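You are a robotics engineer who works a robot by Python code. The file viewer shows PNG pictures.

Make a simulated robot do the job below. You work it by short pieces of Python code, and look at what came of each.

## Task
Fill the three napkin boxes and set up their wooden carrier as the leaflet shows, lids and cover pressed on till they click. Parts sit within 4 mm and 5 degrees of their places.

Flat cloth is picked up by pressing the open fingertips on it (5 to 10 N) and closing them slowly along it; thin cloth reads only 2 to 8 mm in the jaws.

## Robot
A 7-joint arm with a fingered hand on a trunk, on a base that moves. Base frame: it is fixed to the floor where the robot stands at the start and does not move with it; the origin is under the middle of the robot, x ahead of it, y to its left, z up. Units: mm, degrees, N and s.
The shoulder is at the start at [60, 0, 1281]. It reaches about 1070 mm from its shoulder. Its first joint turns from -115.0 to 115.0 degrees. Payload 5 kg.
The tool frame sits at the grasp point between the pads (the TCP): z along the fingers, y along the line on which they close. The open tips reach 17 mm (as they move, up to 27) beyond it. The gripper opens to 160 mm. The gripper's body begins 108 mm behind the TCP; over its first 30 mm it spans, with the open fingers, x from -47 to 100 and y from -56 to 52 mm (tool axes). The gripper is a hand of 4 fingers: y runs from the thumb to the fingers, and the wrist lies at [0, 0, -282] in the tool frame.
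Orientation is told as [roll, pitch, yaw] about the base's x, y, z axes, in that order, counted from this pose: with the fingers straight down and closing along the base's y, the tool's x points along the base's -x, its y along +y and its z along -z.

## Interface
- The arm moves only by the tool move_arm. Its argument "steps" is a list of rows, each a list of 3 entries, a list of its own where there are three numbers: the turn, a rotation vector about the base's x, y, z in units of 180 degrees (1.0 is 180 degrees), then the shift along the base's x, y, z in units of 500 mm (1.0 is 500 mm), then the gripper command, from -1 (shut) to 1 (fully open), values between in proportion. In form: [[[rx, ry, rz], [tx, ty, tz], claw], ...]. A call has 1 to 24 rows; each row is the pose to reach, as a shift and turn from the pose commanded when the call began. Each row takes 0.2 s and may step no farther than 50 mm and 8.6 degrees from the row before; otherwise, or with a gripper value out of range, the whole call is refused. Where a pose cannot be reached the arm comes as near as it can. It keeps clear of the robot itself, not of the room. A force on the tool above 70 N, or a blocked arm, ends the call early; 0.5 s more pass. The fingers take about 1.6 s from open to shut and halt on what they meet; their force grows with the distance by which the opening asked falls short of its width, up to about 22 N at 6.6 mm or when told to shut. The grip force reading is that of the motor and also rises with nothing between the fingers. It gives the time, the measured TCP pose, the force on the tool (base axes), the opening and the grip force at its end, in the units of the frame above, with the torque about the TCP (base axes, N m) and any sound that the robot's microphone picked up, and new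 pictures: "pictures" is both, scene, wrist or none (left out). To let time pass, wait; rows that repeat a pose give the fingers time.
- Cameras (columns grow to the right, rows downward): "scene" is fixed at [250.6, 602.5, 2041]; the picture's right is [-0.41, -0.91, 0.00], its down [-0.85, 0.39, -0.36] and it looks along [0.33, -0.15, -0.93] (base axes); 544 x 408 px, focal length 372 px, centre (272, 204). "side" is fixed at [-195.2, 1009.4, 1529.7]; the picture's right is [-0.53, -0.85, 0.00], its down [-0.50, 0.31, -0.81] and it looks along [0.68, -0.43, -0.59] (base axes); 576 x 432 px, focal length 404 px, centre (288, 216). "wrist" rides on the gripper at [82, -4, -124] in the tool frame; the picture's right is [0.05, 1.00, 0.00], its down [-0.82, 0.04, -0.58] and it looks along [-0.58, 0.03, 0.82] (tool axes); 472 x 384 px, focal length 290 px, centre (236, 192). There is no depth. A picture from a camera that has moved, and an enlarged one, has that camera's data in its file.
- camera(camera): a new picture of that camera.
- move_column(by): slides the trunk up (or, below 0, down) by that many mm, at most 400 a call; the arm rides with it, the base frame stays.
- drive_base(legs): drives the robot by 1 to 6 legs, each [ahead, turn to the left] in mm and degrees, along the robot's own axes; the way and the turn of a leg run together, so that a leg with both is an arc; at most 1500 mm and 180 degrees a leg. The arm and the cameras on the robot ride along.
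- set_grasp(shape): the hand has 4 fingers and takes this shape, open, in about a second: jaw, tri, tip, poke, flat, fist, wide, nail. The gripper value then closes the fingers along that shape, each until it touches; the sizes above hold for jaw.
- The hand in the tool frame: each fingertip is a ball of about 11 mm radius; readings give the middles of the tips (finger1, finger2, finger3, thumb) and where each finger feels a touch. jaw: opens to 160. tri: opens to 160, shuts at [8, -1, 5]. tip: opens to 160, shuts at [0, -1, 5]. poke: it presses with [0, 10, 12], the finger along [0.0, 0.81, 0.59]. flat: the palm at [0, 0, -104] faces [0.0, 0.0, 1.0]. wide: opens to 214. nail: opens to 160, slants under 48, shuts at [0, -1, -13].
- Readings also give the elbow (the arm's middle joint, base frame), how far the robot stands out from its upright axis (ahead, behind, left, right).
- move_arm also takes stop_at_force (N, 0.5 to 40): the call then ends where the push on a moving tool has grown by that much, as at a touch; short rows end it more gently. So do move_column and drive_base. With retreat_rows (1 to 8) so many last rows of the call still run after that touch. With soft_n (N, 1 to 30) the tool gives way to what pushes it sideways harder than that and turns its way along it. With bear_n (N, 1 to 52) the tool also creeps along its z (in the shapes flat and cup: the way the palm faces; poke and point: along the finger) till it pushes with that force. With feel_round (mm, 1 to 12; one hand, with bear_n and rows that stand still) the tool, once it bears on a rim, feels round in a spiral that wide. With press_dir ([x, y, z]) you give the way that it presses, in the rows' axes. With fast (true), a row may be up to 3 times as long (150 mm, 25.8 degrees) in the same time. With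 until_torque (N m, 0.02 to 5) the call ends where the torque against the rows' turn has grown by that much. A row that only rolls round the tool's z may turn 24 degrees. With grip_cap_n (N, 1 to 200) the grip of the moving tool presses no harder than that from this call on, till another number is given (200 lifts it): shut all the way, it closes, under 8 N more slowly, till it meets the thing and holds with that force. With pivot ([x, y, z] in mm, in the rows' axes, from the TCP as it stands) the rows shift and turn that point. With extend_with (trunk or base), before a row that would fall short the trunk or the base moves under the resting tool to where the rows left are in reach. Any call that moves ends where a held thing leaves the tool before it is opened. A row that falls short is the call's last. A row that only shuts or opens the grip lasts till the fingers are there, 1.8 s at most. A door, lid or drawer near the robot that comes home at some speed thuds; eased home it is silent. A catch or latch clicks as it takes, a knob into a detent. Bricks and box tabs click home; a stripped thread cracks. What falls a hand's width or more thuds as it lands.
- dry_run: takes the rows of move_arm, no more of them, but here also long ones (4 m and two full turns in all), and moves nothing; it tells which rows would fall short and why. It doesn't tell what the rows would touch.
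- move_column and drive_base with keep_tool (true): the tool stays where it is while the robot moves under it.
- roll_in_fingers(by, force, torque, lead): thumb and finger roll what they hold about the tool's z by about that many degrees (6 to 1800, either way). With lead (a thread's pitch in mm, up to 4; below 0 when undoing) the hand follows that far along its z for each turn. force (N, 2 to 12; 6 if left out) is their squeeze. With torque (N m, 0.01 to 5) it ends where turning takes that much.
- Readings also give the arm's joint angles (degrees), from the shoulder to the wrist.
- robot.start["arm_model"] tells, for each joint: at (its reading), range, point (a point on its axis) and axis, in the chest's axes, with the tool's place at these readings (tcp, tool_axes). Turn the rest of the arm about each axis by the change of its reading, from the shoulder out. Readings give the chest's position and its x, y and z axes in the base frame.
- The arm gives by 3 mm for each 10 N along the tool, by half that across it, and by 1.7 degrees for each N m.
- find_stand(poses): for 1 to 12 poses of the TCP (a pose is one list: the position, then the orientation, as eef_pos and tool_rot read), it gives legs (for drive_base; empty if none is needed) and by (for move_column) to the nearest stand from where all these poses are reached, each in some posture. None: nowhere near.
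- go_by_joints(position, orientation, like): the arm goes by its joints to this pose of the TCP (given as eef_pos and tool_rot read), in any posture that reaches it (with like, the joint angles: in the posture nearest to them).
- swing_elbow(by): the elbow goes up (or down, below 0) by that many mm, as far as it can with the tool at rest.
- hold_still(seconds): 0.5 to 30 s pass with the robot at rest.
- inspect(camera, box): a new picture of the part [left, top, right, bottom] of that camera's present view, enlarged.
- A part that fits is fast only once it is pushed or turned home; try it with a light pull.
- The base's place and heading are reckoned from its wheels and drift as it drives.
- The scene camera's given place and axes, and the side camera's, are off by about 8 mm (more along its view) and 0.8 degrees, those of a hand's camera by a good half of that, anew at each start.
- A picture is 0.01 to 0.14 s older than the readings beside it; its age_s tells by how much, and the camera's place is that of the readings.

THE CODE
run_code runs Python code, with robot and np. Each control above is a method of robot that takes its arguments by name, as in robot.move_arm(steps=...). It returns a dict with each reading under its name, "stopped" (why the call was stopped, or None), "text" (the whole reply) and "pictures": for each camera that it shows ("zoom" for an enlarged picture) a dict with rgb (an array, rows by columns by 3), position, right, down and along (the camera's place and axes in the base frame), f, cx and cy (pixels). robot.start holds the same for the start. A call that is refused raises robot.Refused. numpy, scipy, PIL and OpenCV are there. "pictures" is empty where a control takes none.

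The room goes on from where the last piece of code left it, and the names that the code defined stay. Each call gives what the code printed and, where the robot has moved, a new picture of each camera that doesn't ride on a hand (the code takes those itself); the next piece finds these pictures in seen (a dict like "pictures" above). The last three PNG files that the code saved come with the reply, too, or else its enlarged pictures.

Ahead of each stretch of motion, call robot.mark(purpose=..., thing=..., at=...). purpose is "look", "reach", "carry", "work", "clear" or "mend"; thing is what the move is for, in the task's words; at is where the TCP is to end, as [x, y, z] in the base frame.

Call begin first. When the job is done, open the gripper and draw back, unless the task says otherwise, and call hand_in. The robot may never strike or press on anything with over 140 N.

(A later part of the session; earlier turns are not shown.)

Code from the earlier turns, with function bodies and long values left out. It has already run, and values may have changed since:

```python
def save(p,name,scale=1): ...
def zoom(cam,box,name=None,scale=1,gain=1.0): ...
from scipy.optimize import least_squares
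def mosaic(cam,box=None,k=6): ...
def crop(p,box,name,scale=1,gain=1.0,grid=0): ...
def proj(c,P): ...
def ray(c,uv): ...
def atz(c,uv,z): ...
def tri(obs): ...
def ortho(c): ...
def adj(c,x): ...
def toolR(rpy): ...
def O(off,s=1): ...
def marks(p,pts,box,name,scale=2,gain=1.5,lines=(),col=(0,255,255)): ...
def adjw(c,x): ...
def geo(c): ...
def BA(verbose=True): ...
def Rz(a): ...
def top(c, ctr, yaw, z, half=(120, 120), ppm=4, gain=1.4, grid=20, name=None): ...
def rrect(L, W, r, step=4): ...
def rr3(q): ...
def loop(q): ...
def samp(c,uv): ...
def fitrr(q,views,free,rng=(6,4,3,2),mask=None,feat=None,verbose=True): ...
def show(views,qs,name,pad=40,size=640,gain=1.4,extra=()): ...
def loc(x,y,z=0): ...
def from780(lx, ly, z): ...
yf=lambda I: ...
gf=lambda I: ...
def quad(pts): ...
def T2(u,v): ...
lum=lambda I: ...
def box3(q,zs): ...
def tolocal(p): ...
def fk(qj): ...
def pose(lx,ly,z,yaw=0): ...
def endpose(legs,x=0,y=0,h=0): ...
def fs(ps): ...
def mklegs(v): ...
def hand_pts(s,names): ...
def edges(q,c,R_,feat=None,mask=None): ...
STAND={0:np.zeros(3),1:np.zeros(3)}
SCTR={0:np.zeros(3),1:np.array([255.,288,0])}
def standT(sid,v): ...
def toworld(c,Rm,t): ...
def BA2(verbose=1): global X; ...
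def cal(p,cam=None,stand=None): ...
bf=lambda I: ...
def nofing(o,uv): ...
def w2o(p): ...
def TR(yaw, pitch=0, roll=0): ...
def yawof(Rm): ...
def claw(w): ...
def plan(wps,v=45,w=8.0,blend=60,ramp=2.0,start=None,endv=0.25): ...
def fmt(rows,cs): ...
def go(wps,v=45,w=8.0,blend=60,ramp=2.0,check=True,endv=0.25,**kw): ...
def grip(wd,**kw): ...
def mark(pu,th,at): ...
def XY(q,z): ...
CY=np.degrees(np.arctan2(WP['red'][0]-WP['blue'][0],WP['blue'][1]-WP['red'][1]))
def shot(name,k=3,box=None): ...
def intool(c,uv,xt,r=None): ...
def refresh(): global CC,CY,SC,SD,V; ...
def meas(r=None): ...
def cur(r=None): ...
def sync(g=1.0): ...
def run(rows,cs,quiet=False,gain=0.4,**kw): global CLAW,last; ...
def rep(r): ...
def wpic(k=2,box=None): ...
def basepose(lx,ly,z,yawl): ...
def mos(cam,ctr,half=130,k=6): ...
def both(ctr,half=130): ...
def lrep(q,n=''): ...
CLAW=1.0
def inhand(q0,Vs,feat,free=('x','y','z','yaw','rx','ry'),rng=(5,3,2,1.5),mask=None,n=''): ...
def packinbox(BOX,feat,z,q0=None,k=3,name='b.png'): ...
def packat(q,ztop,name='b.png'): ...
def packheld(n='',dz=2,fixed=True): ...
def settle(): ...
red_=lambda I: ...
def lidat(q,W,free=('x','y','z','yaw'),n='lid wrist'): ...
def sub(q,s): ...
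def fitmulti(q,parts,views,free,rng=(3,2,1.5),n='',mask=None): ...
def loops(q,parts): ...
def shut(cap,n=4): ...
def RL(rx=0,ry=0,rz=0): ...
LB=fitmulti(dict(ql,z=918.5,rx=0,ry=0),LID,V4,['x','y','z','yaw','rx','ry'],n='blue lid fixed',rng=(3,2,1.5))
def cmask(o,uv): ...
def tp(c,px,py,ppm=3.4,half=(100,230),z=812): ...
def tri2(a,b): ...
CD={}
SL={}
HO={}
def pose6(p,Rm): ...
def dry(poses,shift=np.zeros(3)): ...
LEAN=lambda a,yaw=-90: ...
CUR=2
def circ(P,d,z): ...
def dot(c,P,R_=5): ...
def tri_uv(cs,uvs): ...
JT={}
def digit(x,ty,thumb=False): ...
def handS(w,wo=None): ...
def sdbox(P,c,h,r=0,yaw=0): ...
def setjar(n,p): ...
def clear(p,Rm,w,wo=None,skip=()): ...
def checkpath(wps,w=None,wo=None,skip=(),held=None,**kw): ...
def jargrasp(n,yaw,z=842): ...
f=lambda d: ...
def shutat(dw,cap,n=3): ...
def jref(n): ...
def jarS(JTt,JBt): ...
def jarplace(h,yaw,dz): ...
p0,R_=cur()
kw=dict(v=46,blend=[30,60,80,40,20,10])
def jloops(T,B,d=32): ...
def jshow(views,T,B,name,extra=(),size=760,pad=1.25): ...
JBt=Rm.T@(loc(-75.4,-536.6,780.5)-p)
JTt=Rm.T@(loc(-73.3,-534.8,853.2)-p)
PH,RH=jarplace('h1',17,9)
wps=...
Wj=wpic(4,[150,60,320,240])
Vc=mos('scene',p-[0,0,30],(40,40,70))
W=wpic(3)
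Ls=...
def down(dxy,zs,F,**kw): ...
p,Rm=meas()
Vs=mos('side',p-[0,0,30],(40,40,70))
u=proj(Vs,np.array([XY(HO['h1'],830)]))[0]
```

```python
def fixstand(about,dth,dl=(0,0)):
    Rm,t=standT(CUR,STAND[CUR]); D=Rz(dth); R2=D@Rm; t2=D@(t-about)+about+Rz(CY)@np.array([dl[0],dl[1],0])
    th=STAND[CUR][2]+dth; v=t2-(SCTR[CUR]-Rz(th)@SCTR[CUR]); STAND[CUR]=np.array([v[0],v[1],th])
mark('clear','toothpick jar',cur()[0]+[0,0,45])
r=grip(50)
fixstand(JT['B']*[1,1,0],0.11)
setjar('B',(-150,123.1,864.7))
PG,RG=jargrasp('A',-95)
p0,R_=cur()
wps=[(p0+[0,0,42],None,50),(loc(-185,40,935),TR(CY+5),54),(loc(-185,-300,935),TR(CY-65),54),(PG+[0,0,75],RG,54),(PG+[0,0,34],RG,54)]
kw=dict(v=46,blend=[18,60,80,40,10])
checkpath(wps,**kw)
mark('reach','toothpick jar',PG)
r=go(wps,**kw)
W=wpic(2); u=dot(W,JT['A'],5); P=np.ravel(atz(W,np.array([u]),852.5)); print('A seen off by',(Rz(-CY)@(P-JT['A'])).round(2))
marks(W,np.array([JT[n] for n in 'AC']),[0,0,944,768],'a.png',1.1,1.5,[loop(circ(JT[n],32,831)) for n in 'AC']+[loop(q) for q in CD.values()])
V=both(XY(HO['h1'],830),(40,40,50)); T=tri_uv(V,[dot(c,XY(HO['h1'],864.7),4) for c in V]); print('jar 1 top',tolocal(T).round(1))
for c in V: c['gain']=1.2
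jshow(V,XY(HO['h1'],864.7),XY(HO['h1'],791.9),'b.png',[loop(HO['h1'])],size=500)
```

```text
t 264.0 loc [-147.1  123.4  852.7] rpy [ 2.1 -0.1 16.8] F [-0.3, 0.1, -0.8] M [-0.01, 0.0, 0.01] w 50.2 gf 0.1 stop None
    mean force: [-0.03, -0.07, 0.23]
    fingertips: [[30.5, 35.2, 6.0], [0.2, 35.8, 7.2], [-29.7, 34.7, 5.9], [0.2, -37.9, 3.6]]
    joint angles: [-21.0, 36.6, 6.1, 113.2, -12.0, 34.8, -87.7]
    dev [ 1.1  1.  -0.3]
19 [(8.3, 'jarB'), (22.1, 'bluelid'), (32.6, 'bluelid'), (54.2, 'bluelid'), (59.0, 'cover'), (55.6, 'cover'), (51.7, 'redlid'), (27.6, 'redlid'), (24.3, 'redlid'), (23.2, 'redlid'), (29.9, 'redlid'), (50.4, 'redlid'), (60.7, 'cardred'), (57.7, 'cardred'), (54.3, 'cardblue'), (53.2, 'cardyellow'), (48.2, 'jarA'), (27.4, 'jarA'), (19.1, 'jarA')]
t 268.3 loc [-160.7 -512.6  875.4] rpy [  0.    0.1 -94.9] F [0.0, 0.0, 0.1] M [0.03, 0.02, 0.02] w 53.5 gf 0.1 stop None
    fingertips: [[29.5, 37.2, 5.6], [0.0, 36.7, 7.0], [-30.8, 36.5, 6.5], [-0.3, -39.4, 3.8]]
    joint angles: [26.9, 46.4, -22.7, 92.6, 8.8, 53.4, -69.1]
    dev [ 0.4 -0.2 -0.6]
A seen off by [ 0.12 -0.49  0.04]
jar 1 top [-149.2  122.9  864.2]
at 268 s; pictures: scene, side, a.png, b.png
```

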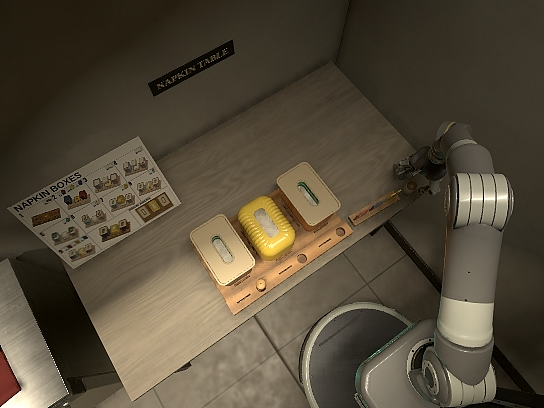

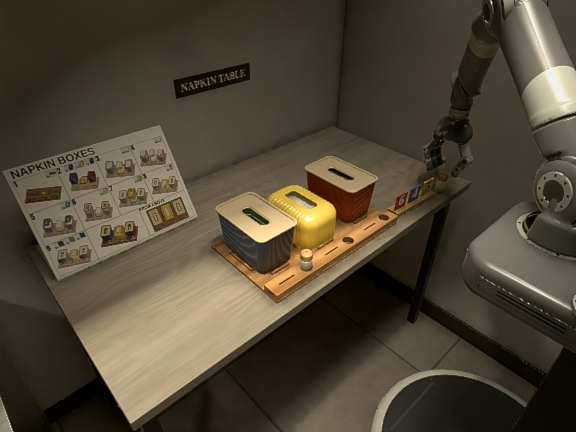

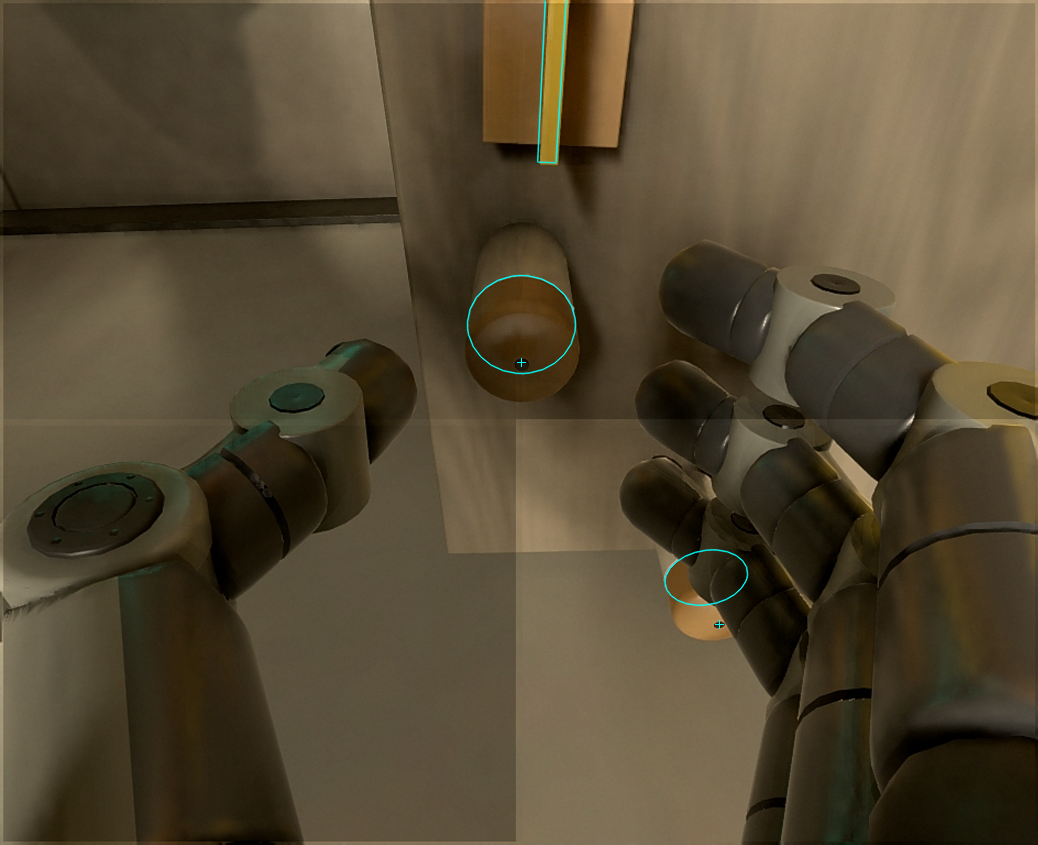

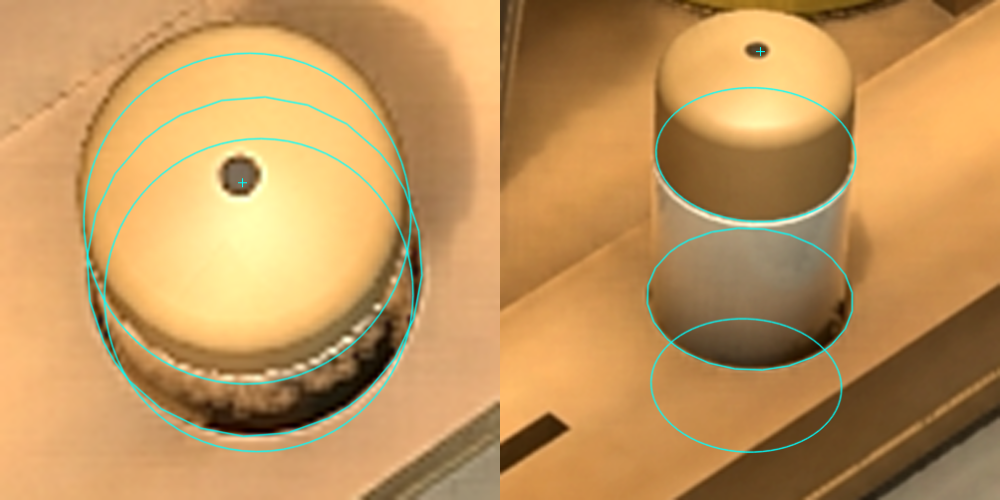

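```python
def jargrasp(n,yaw,z=842,dl=(0,0)):
    Rm=TR(CY+yaw); return JT[n]*[1,1,0]+[0,0,z]+Rz(CY)@np.array([dl[0],dl[1],0])-Rm@np.array([0,0.2,0]),Rm
def shutw(cap):
    r=run(np.zeros((1,6)),[-1],grip_cap_n=cap,quiet=True)
    for i in range(2):
        if r['gripper_force']<0.7*min(cap,20): r=run(np.zeros((1,6)),[-1],quiet=True)
    rep(r); return r
PG,RG=jargrasp('A',-95,842.5,(0.1,-0.3))
r=go([(PG,RG,46)],v=22,ramp=1.0)
r=shutw(9)
p,Rm=meas(); Wj0=wpic(4,[150,60,320,240]); Vs=mos('side',p,(40,40,70))
P=np.ravel(atz(Wj0,np.array([dot(Wj0,JT['A'],4.5)]),852.5)); print(tolocal(P).round(1),tolocal(JT['A']).round(1))
jshow([Wj0,Vs],P,JT['A']*[1,1,0]+[0,0,779.7],'a.png')
```

```text
t 269.2 loc [-162.4 -512.5  843. ] rpy [  0.    0.  -94.9] F [-0.3, -0.3, 0.3] M [0.01, -0.01, -0.02] w 45.3 gf 0.0 stop None
    fingertips: [[29.4, 34.4, 6.1], [0.5, 33.5, 5.9], [-29.9, 32.3, 5.6], [0.2, -35.1, 4.0]]
    joint angles: [27.9, 49.4, -21.2, 92.6, 11.0, 49.6, -68.8]
    dev [-0.2  0.   0.5]
t 271.2 loc [-162.4 -512.5  843.3] rpy [  0.    0.  -94.9] F [-0.6, -0.2, 0.5] M [0.02, 0.0, 0.0] w 18.5 gf 6.6 stop None
    mean force: [-0.1, -0.11, 0.27]
    fingertips: [[29.8, 9.5, 5.5], [0.0, 25.7, 5.9], [-30.1, 6.8, 6.3], [0.6, -27.6, 4.3]]
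    joint angles: [27.9, 49.4, -21.2, 92.7, 11.0, 49.5, -68.8]
[-161.2 -515.1  852.5] [-162.1 -512.3  852.5]
at 271 s; pictures: scene, side, a.png
```

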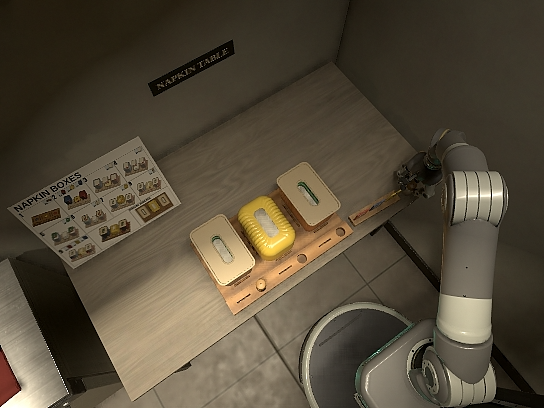

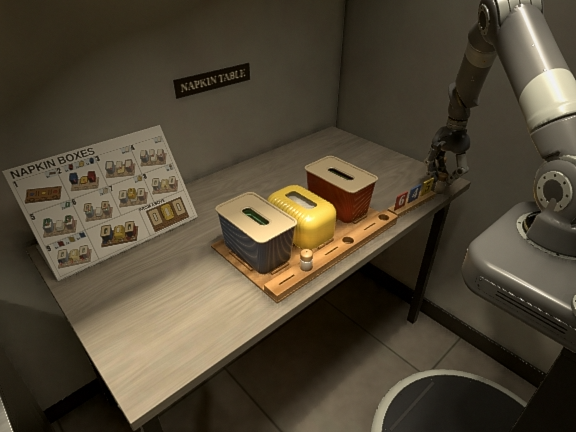

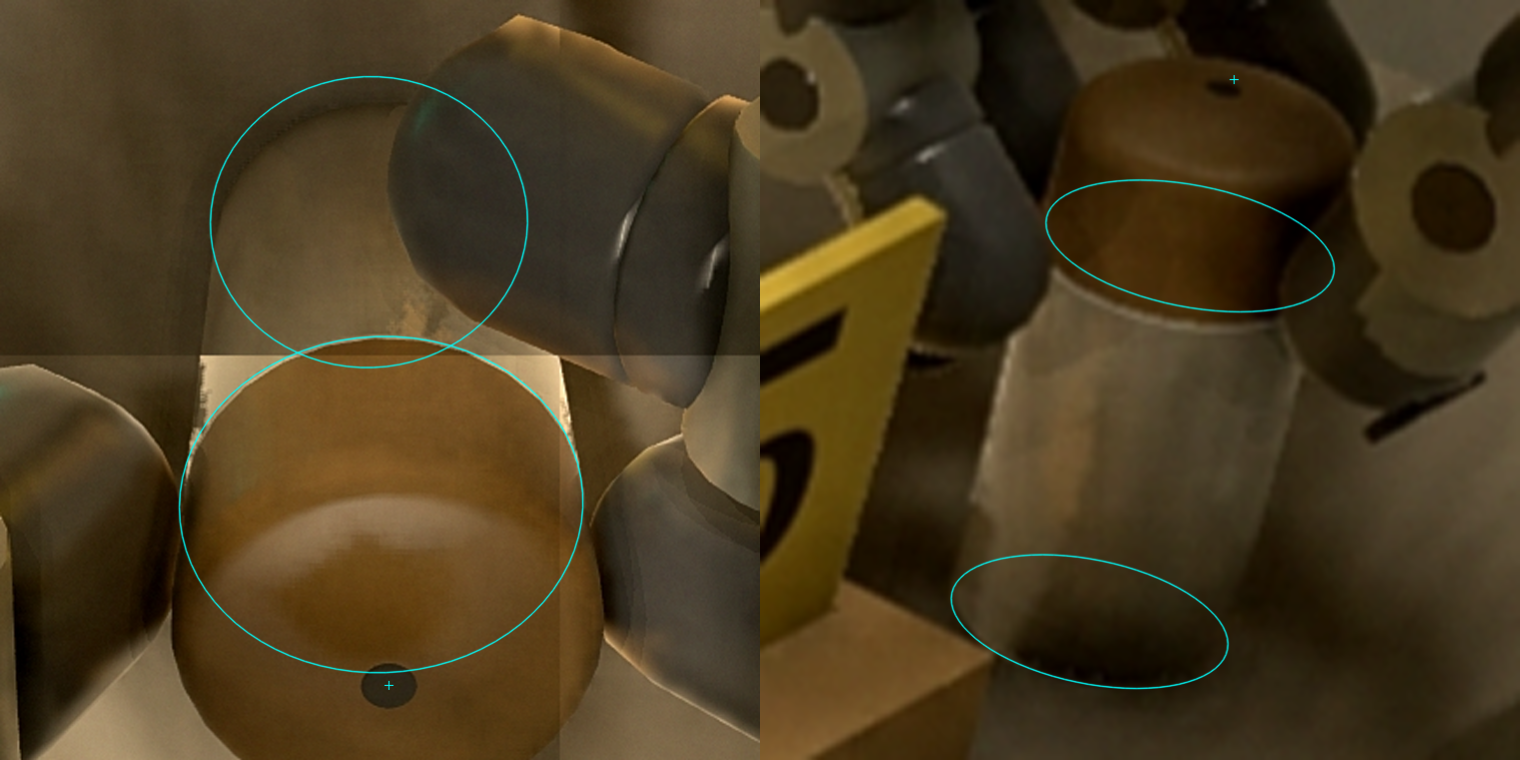

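```python
r=run(np.zeros((1,6)),[-1])
p,Rm=meas(); Wj0=wpic(4,[150,60,320,240]); Vs=mos('side',p,(40,40,70))
uw=dot(Wj0,JT['A'],5); us=dot(Vs,JT['A'],3)
P=tri_uv([Wj0,Vs],[uw,us]); print(tolocal(P).round(1),tolocal(np.ravel(atz(Vs,np.array([us]),852.5))).round(1),tolocal(np.ravel(atz(Wj0,np.array([uw]),852.5))).round(1))
jshow([Wj0,Vs],P,P-[0,0,72.8],'a.png')
```

```text
t 271.9 loc [-162.3 -512.5  843.5] rpy [  0.1   0.  -94.9] F [-0.4, 0.4, -0.3] M [0.02, -0.01, 0.0] w 16.6 gf 8.6 stop None
    mean force: [0.29, 0.08, 0.22]
    fingertips: [[30.6, 6.1, 4.5], [-0.8, 26.7, 7.0], [-29.7, 4.1, 4.4], [-0.5, -24.2, 3.0]]
    touch: [-, [0.3, 18.7, 5.9], -, [0.4, -11.8, 4.5]]
    joint angles: [27.9, 49.3, -21.2, 92.7, 11.0, 49.5, -68.9]
    dev [-0.1  0.   0.9]
[-157.6 -515.8  852.4] [-157.5 -515.   852.5] [-157.9 -516.1  852.5]
at 272 s; pictures: scene, side, a.png
```

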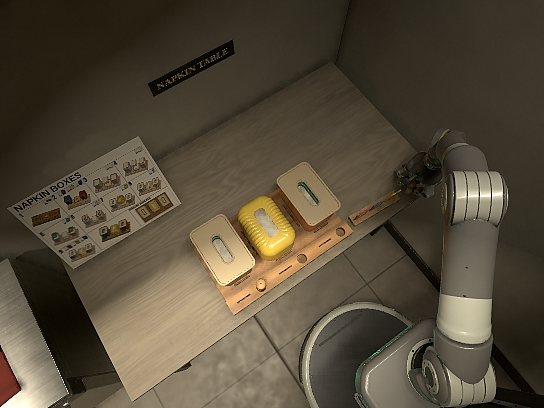

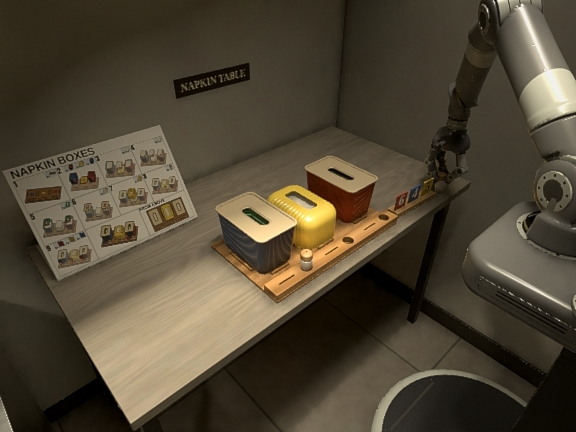

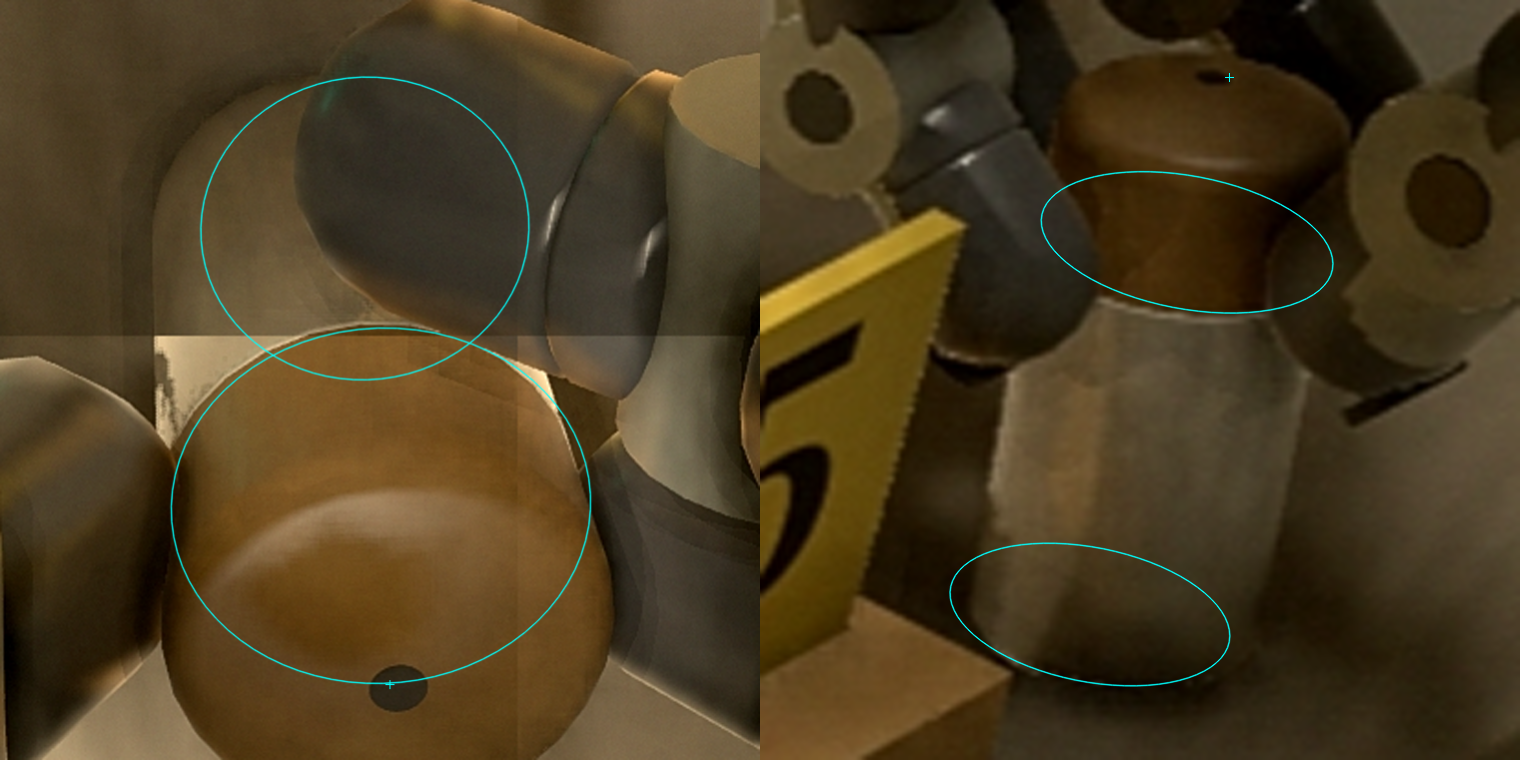

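```python
def jbox(c,T,B,extra=(),pad=1.25,size=760):
    L=jloops(T,B)+list(extra); uv=proj(c,np.vstack(L+[T[None]])); m=(uv.min(0)+uv.max(0))/2; h=(uv.max(0)-uv.min(0)).max()/2*pad
    o=np.array([int(m[0]-h),int(m[1]-h)]); w=np.array([int(m[0]+h),int(m[1]+h)])-o
    return lambda x,y: o+np.array([x%size,y])*w/size
def jsolve(T,B,dots=(),sil=(),ring=(),bot=(),rho=3.0,wz=0.05):
    def unpack(x):
        T_=x[:3]; ax=np.r_[x[3:5],1.0]; ax/=np.linalg.norm(ax); return T_,T_-72.8*ax,ax
    def res(x):
        T_,B_,ax=unpack(x); out=[]
        for c,u in dots:
            d=ray(c,np.array([u]))[0]; d/=np.linalg.norm(d); v=T_-c['position']; out+=list(v-d*(v@d))
        for c,u in sil:
            d=ray(c,np.array([u]))[0]; n=np.cross(d,ax); n/=np.linalg.norm(n); out.append(abs((T_-c['position'])@n)-16)
        for c,u in ring:
            d=ray(c,np.array([u]))[0]; C=B_+51.3*ax; P=c['position']+d*((C-c['position'])@ax)/(d@ax); out.append((np.linalg.norm(P-C)-16)*0.7)
        e1=np.cross(ax,[0,1,0]); e1/=np.linalg.norm(e1); e2=np.cross(ax,e1); t=np.linspace(0,2*np.pi,721)
        for c,u in bot:
            d=ray(c,np.array([u]))[0]; d/=np.linalg.norm(d); V=B_+rho*ax+(16-rho)*(np.outer(np.cos(t),e1)+np.outer(np.sin(t),e2))-c['position']
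            out.append(np.linalg.norm(V-np.outer(V@d,d),axis=1).min()-rho)
        return np.r_[out,wz*(T_-T),wz*(B_-B)]
    a0=(T-B)/(T-B)[2]; s=least_squares(res,np.r_[T,a0[:2]]); T_,B_,ax=unpack(s.x)
    print('top',tolocal(T_).round(1),'foot',tolocal(B_).round(1),'lean',np.degrees(np.arccos(ax[2])).round(1),'res',s.fun[:-6].round(1)); return T_,B_
fw=jbox(Wj0,P,P-[0,0,72.8]); fs=jbox(Vs,P,P-[0,0,72.8])
T,B=jsolve(P,P-[0,0,72.8],dots=[(Wj0,fw(398,688)),(Vs,fs(1213,77))],sil=[(Wj0,fw(154,260)),(Wj0,fw(155,400)),(Vs,fs(1001,400)),(Vs,fs(982,550)),(Vs,fs(1303,400)),(Vs,fs(1275,560))],ring=[(Wj0,fw(380,324)),(Wj0,fw(250,358)),(Vs,fs(1200,318))],bot=[(Wj0,fw(280,85))])
JTt=Rm.T@(T-p); JBt=Rm.T@(B-p); print(JTt.round(1),JBt.round(1))
jshow([Wj0,Vs],T,B,'a.png')
```

```text
top [-156.6 -515.4  851.8] foot [-161.2 -515.2  779.1] lean 3.6 res [ 0.3  0.8 -0.6 -0.6 -0.3 -0.2  0.6  0.7  0.8 -0.1 -0.5 -0.1 -0.3  0.1
  0.8 -0.4]
[-2.3  5.9 -8.3] [-2.6  1.2 64.4]
at 272 s; pictures: a.png
```

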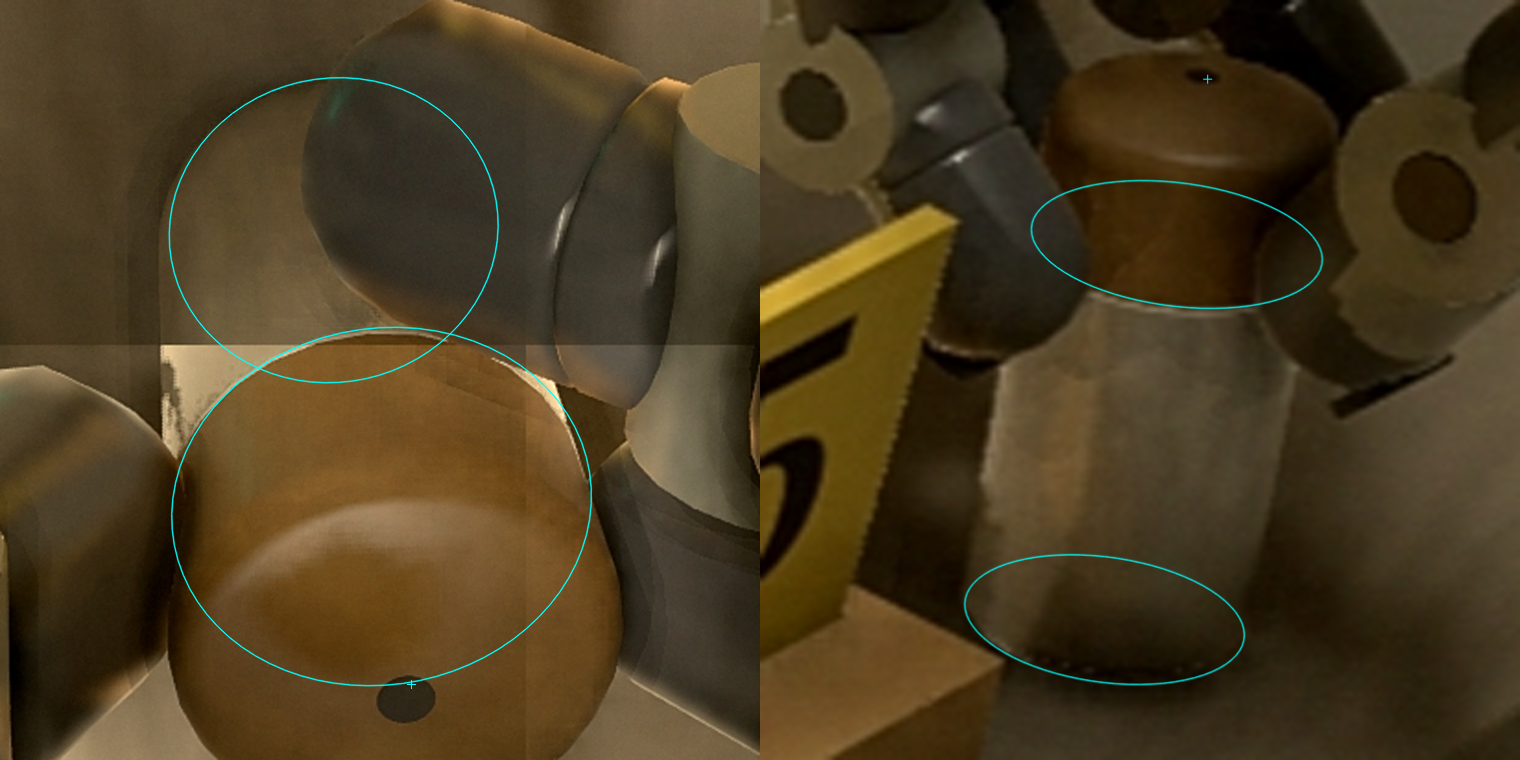

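```python
JTt=np.array([-2,4.5,-10.]); JBt=np.array([-2,0.6,62.7])
PH,RH=jarplace('h2',18,9)
p0,R_=cur()
wps=[(p0+[0,0,75],None,None),(loc(-180,-440,950),TR(CY-75),None),(loc(-192,-220,945),TR(CY-10),None),(loc(-175,-70,935),TR(CY+17),None),(PH+[0,0,35],RH,None),(PH,RH,None)]
kw=dict(v=46,blend=[25,50,80,40,20,10])
checkpath(wps,w=26,wo=-8,skip=['jarA'],held=jarS(JTt,JBt),**kw)
print(clear(PH-[0,0,29],RH,26,-8,skip=['jarA','rail']),clear(PH-[0,0,29],RH,48,skip=['jarA','rail']))
```

```text
19 [(7.7, 'cardyellow', 38.0, 'cardyellow'), (30.2, 'cardyellow', 37.8, 'cardyellow'), (55.9, 'cardyellow', 23.7, 'cardyellow'), (68.2, 'cardyellow', 21.7, 'cardyellow'), (76.0, 'cardyellow', 31.3, 'cardyellow'), (78.0, 'cardyellow', 34.8, 'cardyellow'), (77.6, 'cardyellow', 36.1, 'cardblue'), (76.8, 'cardblue', 37.4, 'cardblue'), (76.3, 'cardblue', 39.2, 'cardred'), (75.8, 'cardred', 40.7, 'cardred'), (60.2, 'redlid', 42.6, 'cardred'), (49.7, 'redlid', 50.2, 'cardred'), (45.7, 'redlid', 65.1, 'rail'), (43.0, 'redlid', 62.7, 'rail'), (39.0, 'redlid', 59.5, 'rail'), (49.0, 'redlid', 55.8, 'rail'), (34.4, 'cover', 41.3, 'rail'), (14.8, 'cover', 15.4, 'rail'), (11.3, 'cover', 4.0, 'rail')]
(np.float64(10.4), 'cover') (np.float64(13.7), 'redlid')
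at 272 s; pictures: none, as the robot has not moved
```

```python
mark('carry','toothpick jar',PH-[0,0,29])
r=go(wps,**kw)
def hover(h):
    global p,Rm,Wj,Vs,T0,B0,fw,fs
    p,Rm=meas(); Wj=wpic(4,[150,60,320,240]); Vs=mos('side',p-[0,0,30],(40,40,70)); Vs['gain']=1.4; Wj['gain']=1.4
    T0,B0=p+Rm@JTt,p+Rm@JBt; ex=[loop(HO[h])]
    jshow([Wj,Vs],T0,B0,'a.png',ex); fw=jbox(Wj,T0,B0,ex); fs=jbox(Vs,T0,B0,ex); print('foot',tolocal(B0).round(1))
    u=proj(Vs,np.array([XY(HO[h],822)]))[0]; bb=[int(v) for v in np.r_[u-65,u+65]]; marks(Vs,[],bb,'b.png',8,1.7,[])
    return bb
bb=hover('h2')
```

```text
t 276.1 loc [-150.8  -45.5  882. ] rpy [ 2.9 -0.2 18.1] F [-0.2, 0.8, -0.2] M [-0.01, 0.03, -0.02] w 15.5 gf 8.8 stop None
    fingertips: [[29.9, 4.5, 4.0], [-0.5, 27.7, 6.1], [-29.8, 2.8, 4.0], [-0.5, -24.2, 3.0]]
    touch: [-, [0.1, 18.0, 6.4], -, [0.3, -12.9, 5.4]]
    joint angles: [-0.5, 28.6, 6.1, 122.0, -8.8, 35.0, -111.8]
    dev [-0.2  0.6 -1.7]
foot [-149.9  -41.2  819.4]
at 276 s; pictures: scene, side, a.png, b.png
```

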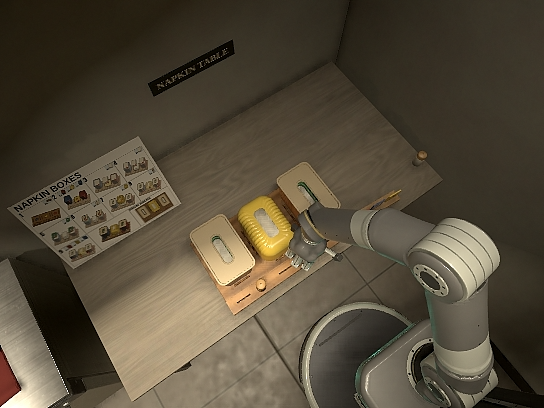

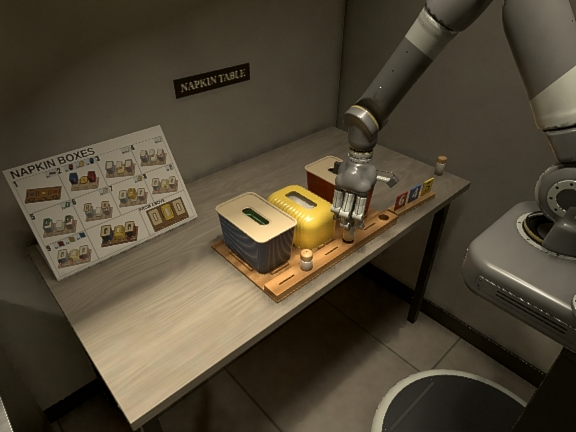

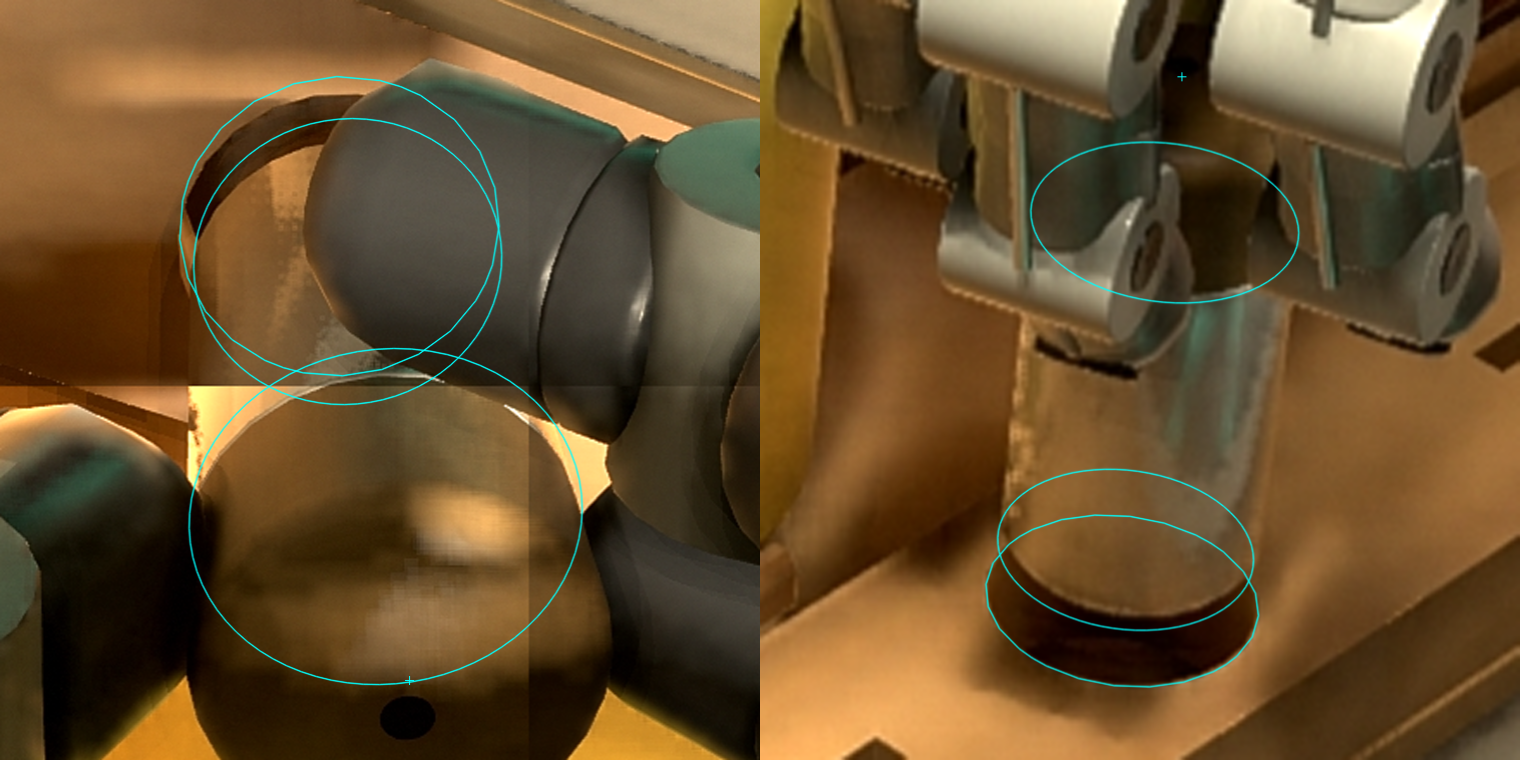

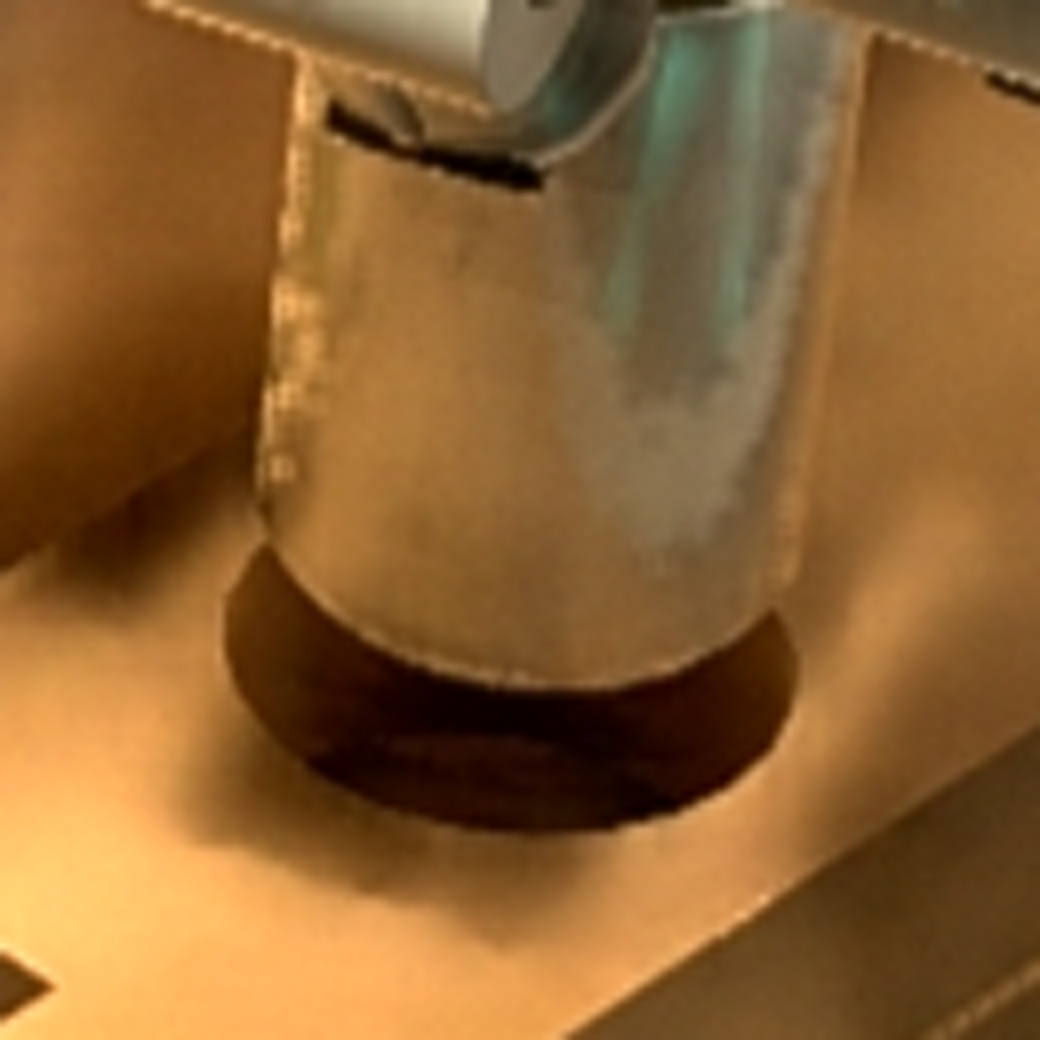

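```python
def reghole(c,h,uvs):
    C=XY(HO[h],812.1); P=np.array([np.ravel(atz(c,np.array([u]),812.1)) for u in uvs])
    s=least_squares(lambda d: np.r_[np.linalg.norm(P[:,:2]-C[:2]-d,axis=1)-16.8,0.05*d],np.zeros(2)); print('hole seen off',(Rz(-CY)@np.r_[s.x,0]).round(1),s.fun.round(1))
    c2=dict(c); c2['position']=np.array(c['position'])-np.r_[s.x,0]; return c2
W2=reghole(Wj,'h2',[fw(345,95),fw(300,100),fw(260,115),fw(225,140),fw(203,170),fw(186,210)])
fb=lambda x,y: np.array(bb[:2])+np.array([x,y])/8
T,B=jsolve(T0,B0,dots=[(W2,fw(407,717)),(Vs,fs(1183,66))],sil=[(W2,fw(191,330)),(W2,fw(189,420)),(Vs,fb(255,490)),(Vs,fb(293,80)),(Vs,fb(808,500)),(Vs,fb(866,60))],ring=[(W2,fw(400,375)),(Vs,fs(1220,295))],bot=[(W2,fw(300,145)),(W2,fw(240,175)),(Vs,fb(550,692)),(Vs,fb(380,655)),(Vs,fb(700,660))])
```

```text
hole seen off [1.7 0.7 0. ] [-0.1 -0.   0.1  0.1 -0.  -0.1  0.1  0. ]
top [-150.1  -41.1  893.5] foot [-150.1  -41.8  820.7] lean 0.6 res [-0.3  0.  -0.2 -0.   0.1 -0.1 -0.4 -0.1 -0.   0.1 -0.3  0.   0.1  0.5
  0.2  0.4 -0.2  0.  -0.4]
at 276 s; pictures: none, as the robot has not moved
```

```python
r=down((-0.2,0),[5,10,15,20,25,29,32],3.5)
p,Rm=meas(); print('jar bottom',tolocal(p+Rm@JBt).round(1))
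```

```text
t 278.4 loc [-150.6  -44.2  853.2] rpy [ 2.9 -0.3 18.1] F [0.1, 0.0, 1.2] M [-0.05, 0.0, 0.0] w 15.7 gf 9.3 stop stopped in row 7: the force on the tool changed by as much as was asked; the commanded pose now lies on the row's line, as far along as the tool got
    fingertips: [[29.9, 4.5, 4.0], [-0.5, 27.7, 6.1], [-29.8, 2.8, 4.0], [-0.5, -24.2, 3.0]]
    touch: [-, [0.8, 18.3, 6.2], -, [0.0, -13.3, 5.1]]
    joint angles: [-0.6, 32.5, 6.0, 121.8, -8.2, 30.4, -110.3]
    dev [0.2 1.7 0. ]
jar bottom [-149.6  -39.9  790.6]
at 278 s; pictures: scene, side
```

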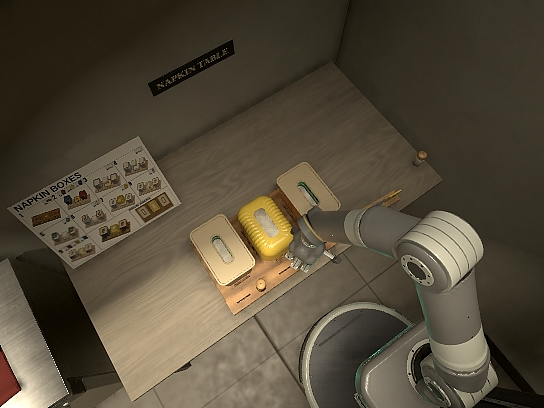

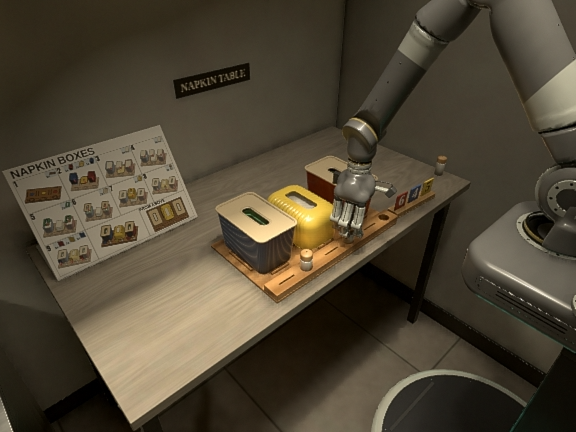

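```python
mark('clear','toothpick jar',cur()[0]+[0,0,45])
r=grip(52)
setjar('A',(-149.9,-41.7,864.7))
PG,RG=jargrasp('C',-80,842,(1.0,0.3))
p0,R_=cur()
wps=[(p0+[0,0,45],None,52),(loc(-195,-110,945),TR(CY+8),54),(loc(-170,-400,940),TR(CY-60),54),(PG+[0,0,75],RG,54),(PG+[0,0,34],RG,54)]
kw=dict(v=46,blend=[18,50,80,40,10])
checkpath(wps,**kw)
mark('reach','toothpick jar',PG)
r=go(wps,**kw)
W=wpic(2); u=dot(W,JT['C'],5); P=np.ravel(atz(W,np.array([u]),852.5)); print('C seen off by',(Rz(-CY)@(P-JT['C'])).round(2))
marks(W,np.array([JT['C']]),[0,0,944,768],'a.png',1.0,1.5,[loop(circ(JT['C'],32,831))])
V=both(XY(HO['h2'],830),(40,40,50)); T=tri_uv(V,[dot(c,XY(HO['h2'],864.7),4) for c in V]); print('jar 2 top',tolocal(T).round(1))
for c in V: c['gain']=1.2
jshow(V,XY(HO['h2'],864.7),XY(HO['h2'],791.9),'b.png',[loop(HO['h2'])],size=400)
```

```text
t 280.0 loc [-150.6  -44.1  852.9] rpy [ 2.9 -0.3 18.1] F [-0.5, 0.0, -0.6] M [0.03, -0.01, -0.02] w 52.3 gf 0.0 stop None
    mean force: [0.07, -0.12, 0.47]
    fingertips: [[30.1, 36.0, 5.8], [0.5, 36.5, 6.0], [-29.8, 36.0, 6.4], [0.2, -38.4, 4.3]]
    joint angles: [-0.6, 32.5, 6.0, 121.8, -8.2, 30.4, -110.3]
    dev [ 0.2  1.5 -0.3]
19 [(7.0, 'jarA'), (25.9, 'redlid'), (48.3, 'jarA'), (58.7, 'redlid'), (45.9, 'redlid'), (38.8, 'redlid'), (32.4, 'redlid'), (33.2, 'redlid'), (53.1, 'redlid'), (69.9, 'cardred'), (69.3, 'cardblue'), (67.0, 'cardblue'), (65.1, 'cardblue'), (67.6, 'cardyellow'), (77.9, 'cardyellow'), (59.1, 'jarC'), (39.5, 'wall'), (27.2, 'jarC'), (18.9, 'jarC')]
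t 284.3 loc [ -92.1 -623.7  874.8] rpy [  0.2  -0.1 -80. ] F [-0.4, 0.2, 0.9] M [0.0, -0.02, -0.02] w 54.3 gf 0.1 stop None
    fingertips: [[29.7, 37.6, 5.6], [0.5, 38.3, 6.3], [-29.7, 37.1, 6.0], [0.2, -38.4, 4.3]]
    joint angles: [36.8, 63.3, -18.9, 57.2, -1.2, 73.1, -85.6]
    dev [-0.2 -0.2 -1.2]
C seen off by [-0.28 -0.85 -0.1 ]
jar 2 top [-150.2  -41.4  864.2]
at 284 s; pictures: scene, side, a.png, b.png
```

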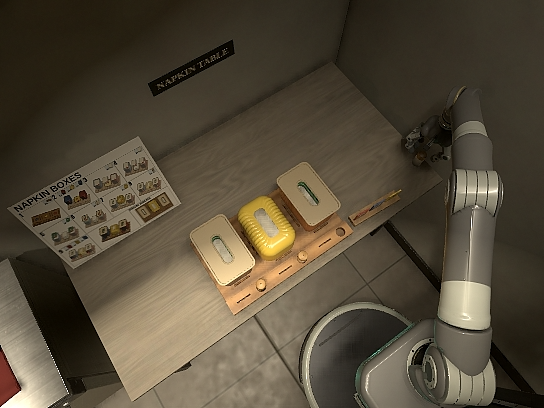

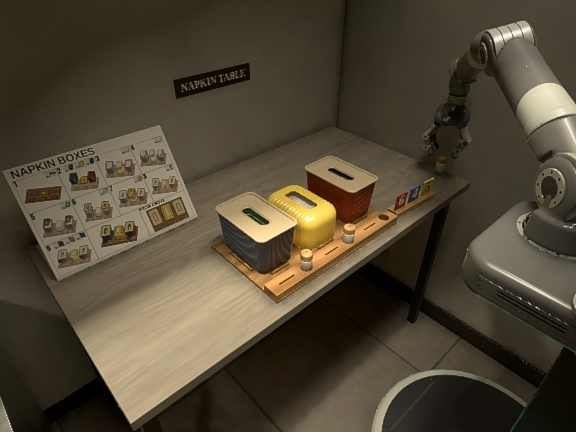

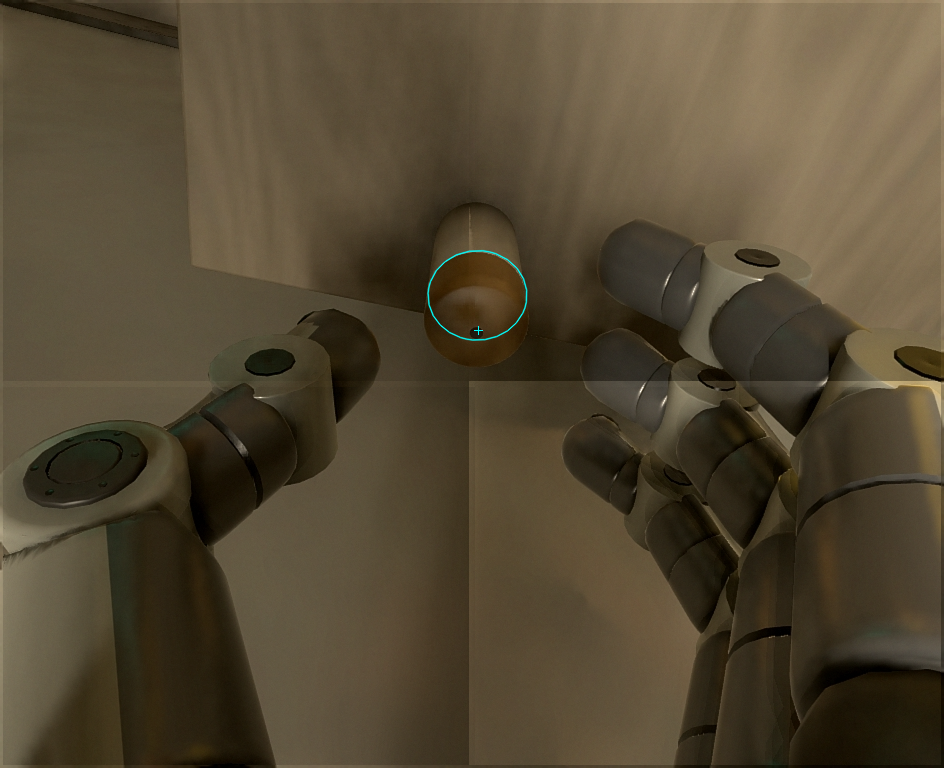

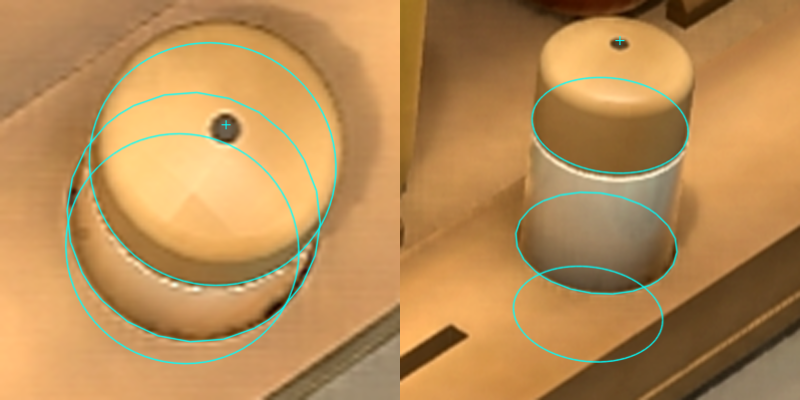

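```python
PG,RG=jargrasp('C',-80,842.3,(0.7,-0.2))
r=go([(PG,RG,46)],v=22,ramp=1.0)
r=run(np.zeros((1,6)),[-1],grip_cap_n=9,quiet=True)
for i in range(3):
    if r['gripper_force']<8 or 'touch:' not in r['text']: r=run(np.zeros((1,6)),[-1],quiet=True)
rep(r)
p,Rm=meas(); Wj0=wpic(4,[150,60,320,240]); Vs=mos('side',p,(40,40,70))
P=JT['C']+Rm@[-1,3,0]
uw=dot(Wj0,P,6); us=dot(Vs,P,3.5)
P=tri_uv([Wj0,Vs],[uw,us]); print(tolocal(P).round(1),tolocal(JT['C']).round(1),(Rm.T@(P-p)).round(1))
jshow([Wj0,Vs],P,JT['C']*[1,1,0]+[0,0,780.3],'a.png')
```

```text
t 285.3 loc [ -90.8 -625.   840.6] rpy [  0.   -0.1 -79.9] F [0.1, 0.3, 0.0] M [-0.01, 0.01, -0.01] w 45.5 gf 0.1 stop None
    fingertips: [[30.1, 32.6, 6.1], [-0.8, 34.9, 6.4], [-29.8, 34.3, 6.1], [0.4, -34.0, 4.2]]
    joint angles: [37.2, 66.3, -18.1, 56.3, -0.2, 70.4, -84.7]
    dev [ 1.5 -1.  -1.7]
t 288.0 loc [ -91. -625.  841.] rpy [  0.1  -0.2 -79.9] F [-0.3, 0.5, -0.1] M [-0.01, -0.03, 0.04] w 19.0 gf 9.1 stop None
    mean force: [0.16, -0.02, -0.06]
    fingertips: [[30.0, 2.0, 5.2], [-0.1, 24.3, 7.6], [-29.7, 7.1, 4.4], [-0.2, -25.9, 2.3]]
    touch: [-, [-0.5, 16.9, 6.4], -, [-0.5, -15.2, 4.1]]
    joint angles: [37.2, 66.2, -18.2, 56.4, -0.2, 70.4, -84.7]
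[ -90.2 -622.6  856.8] [ -92.8 -623.8  852.6] [  2.2   1.3 -15.8]
at 288 s; pictures: scene, side, a.png
```

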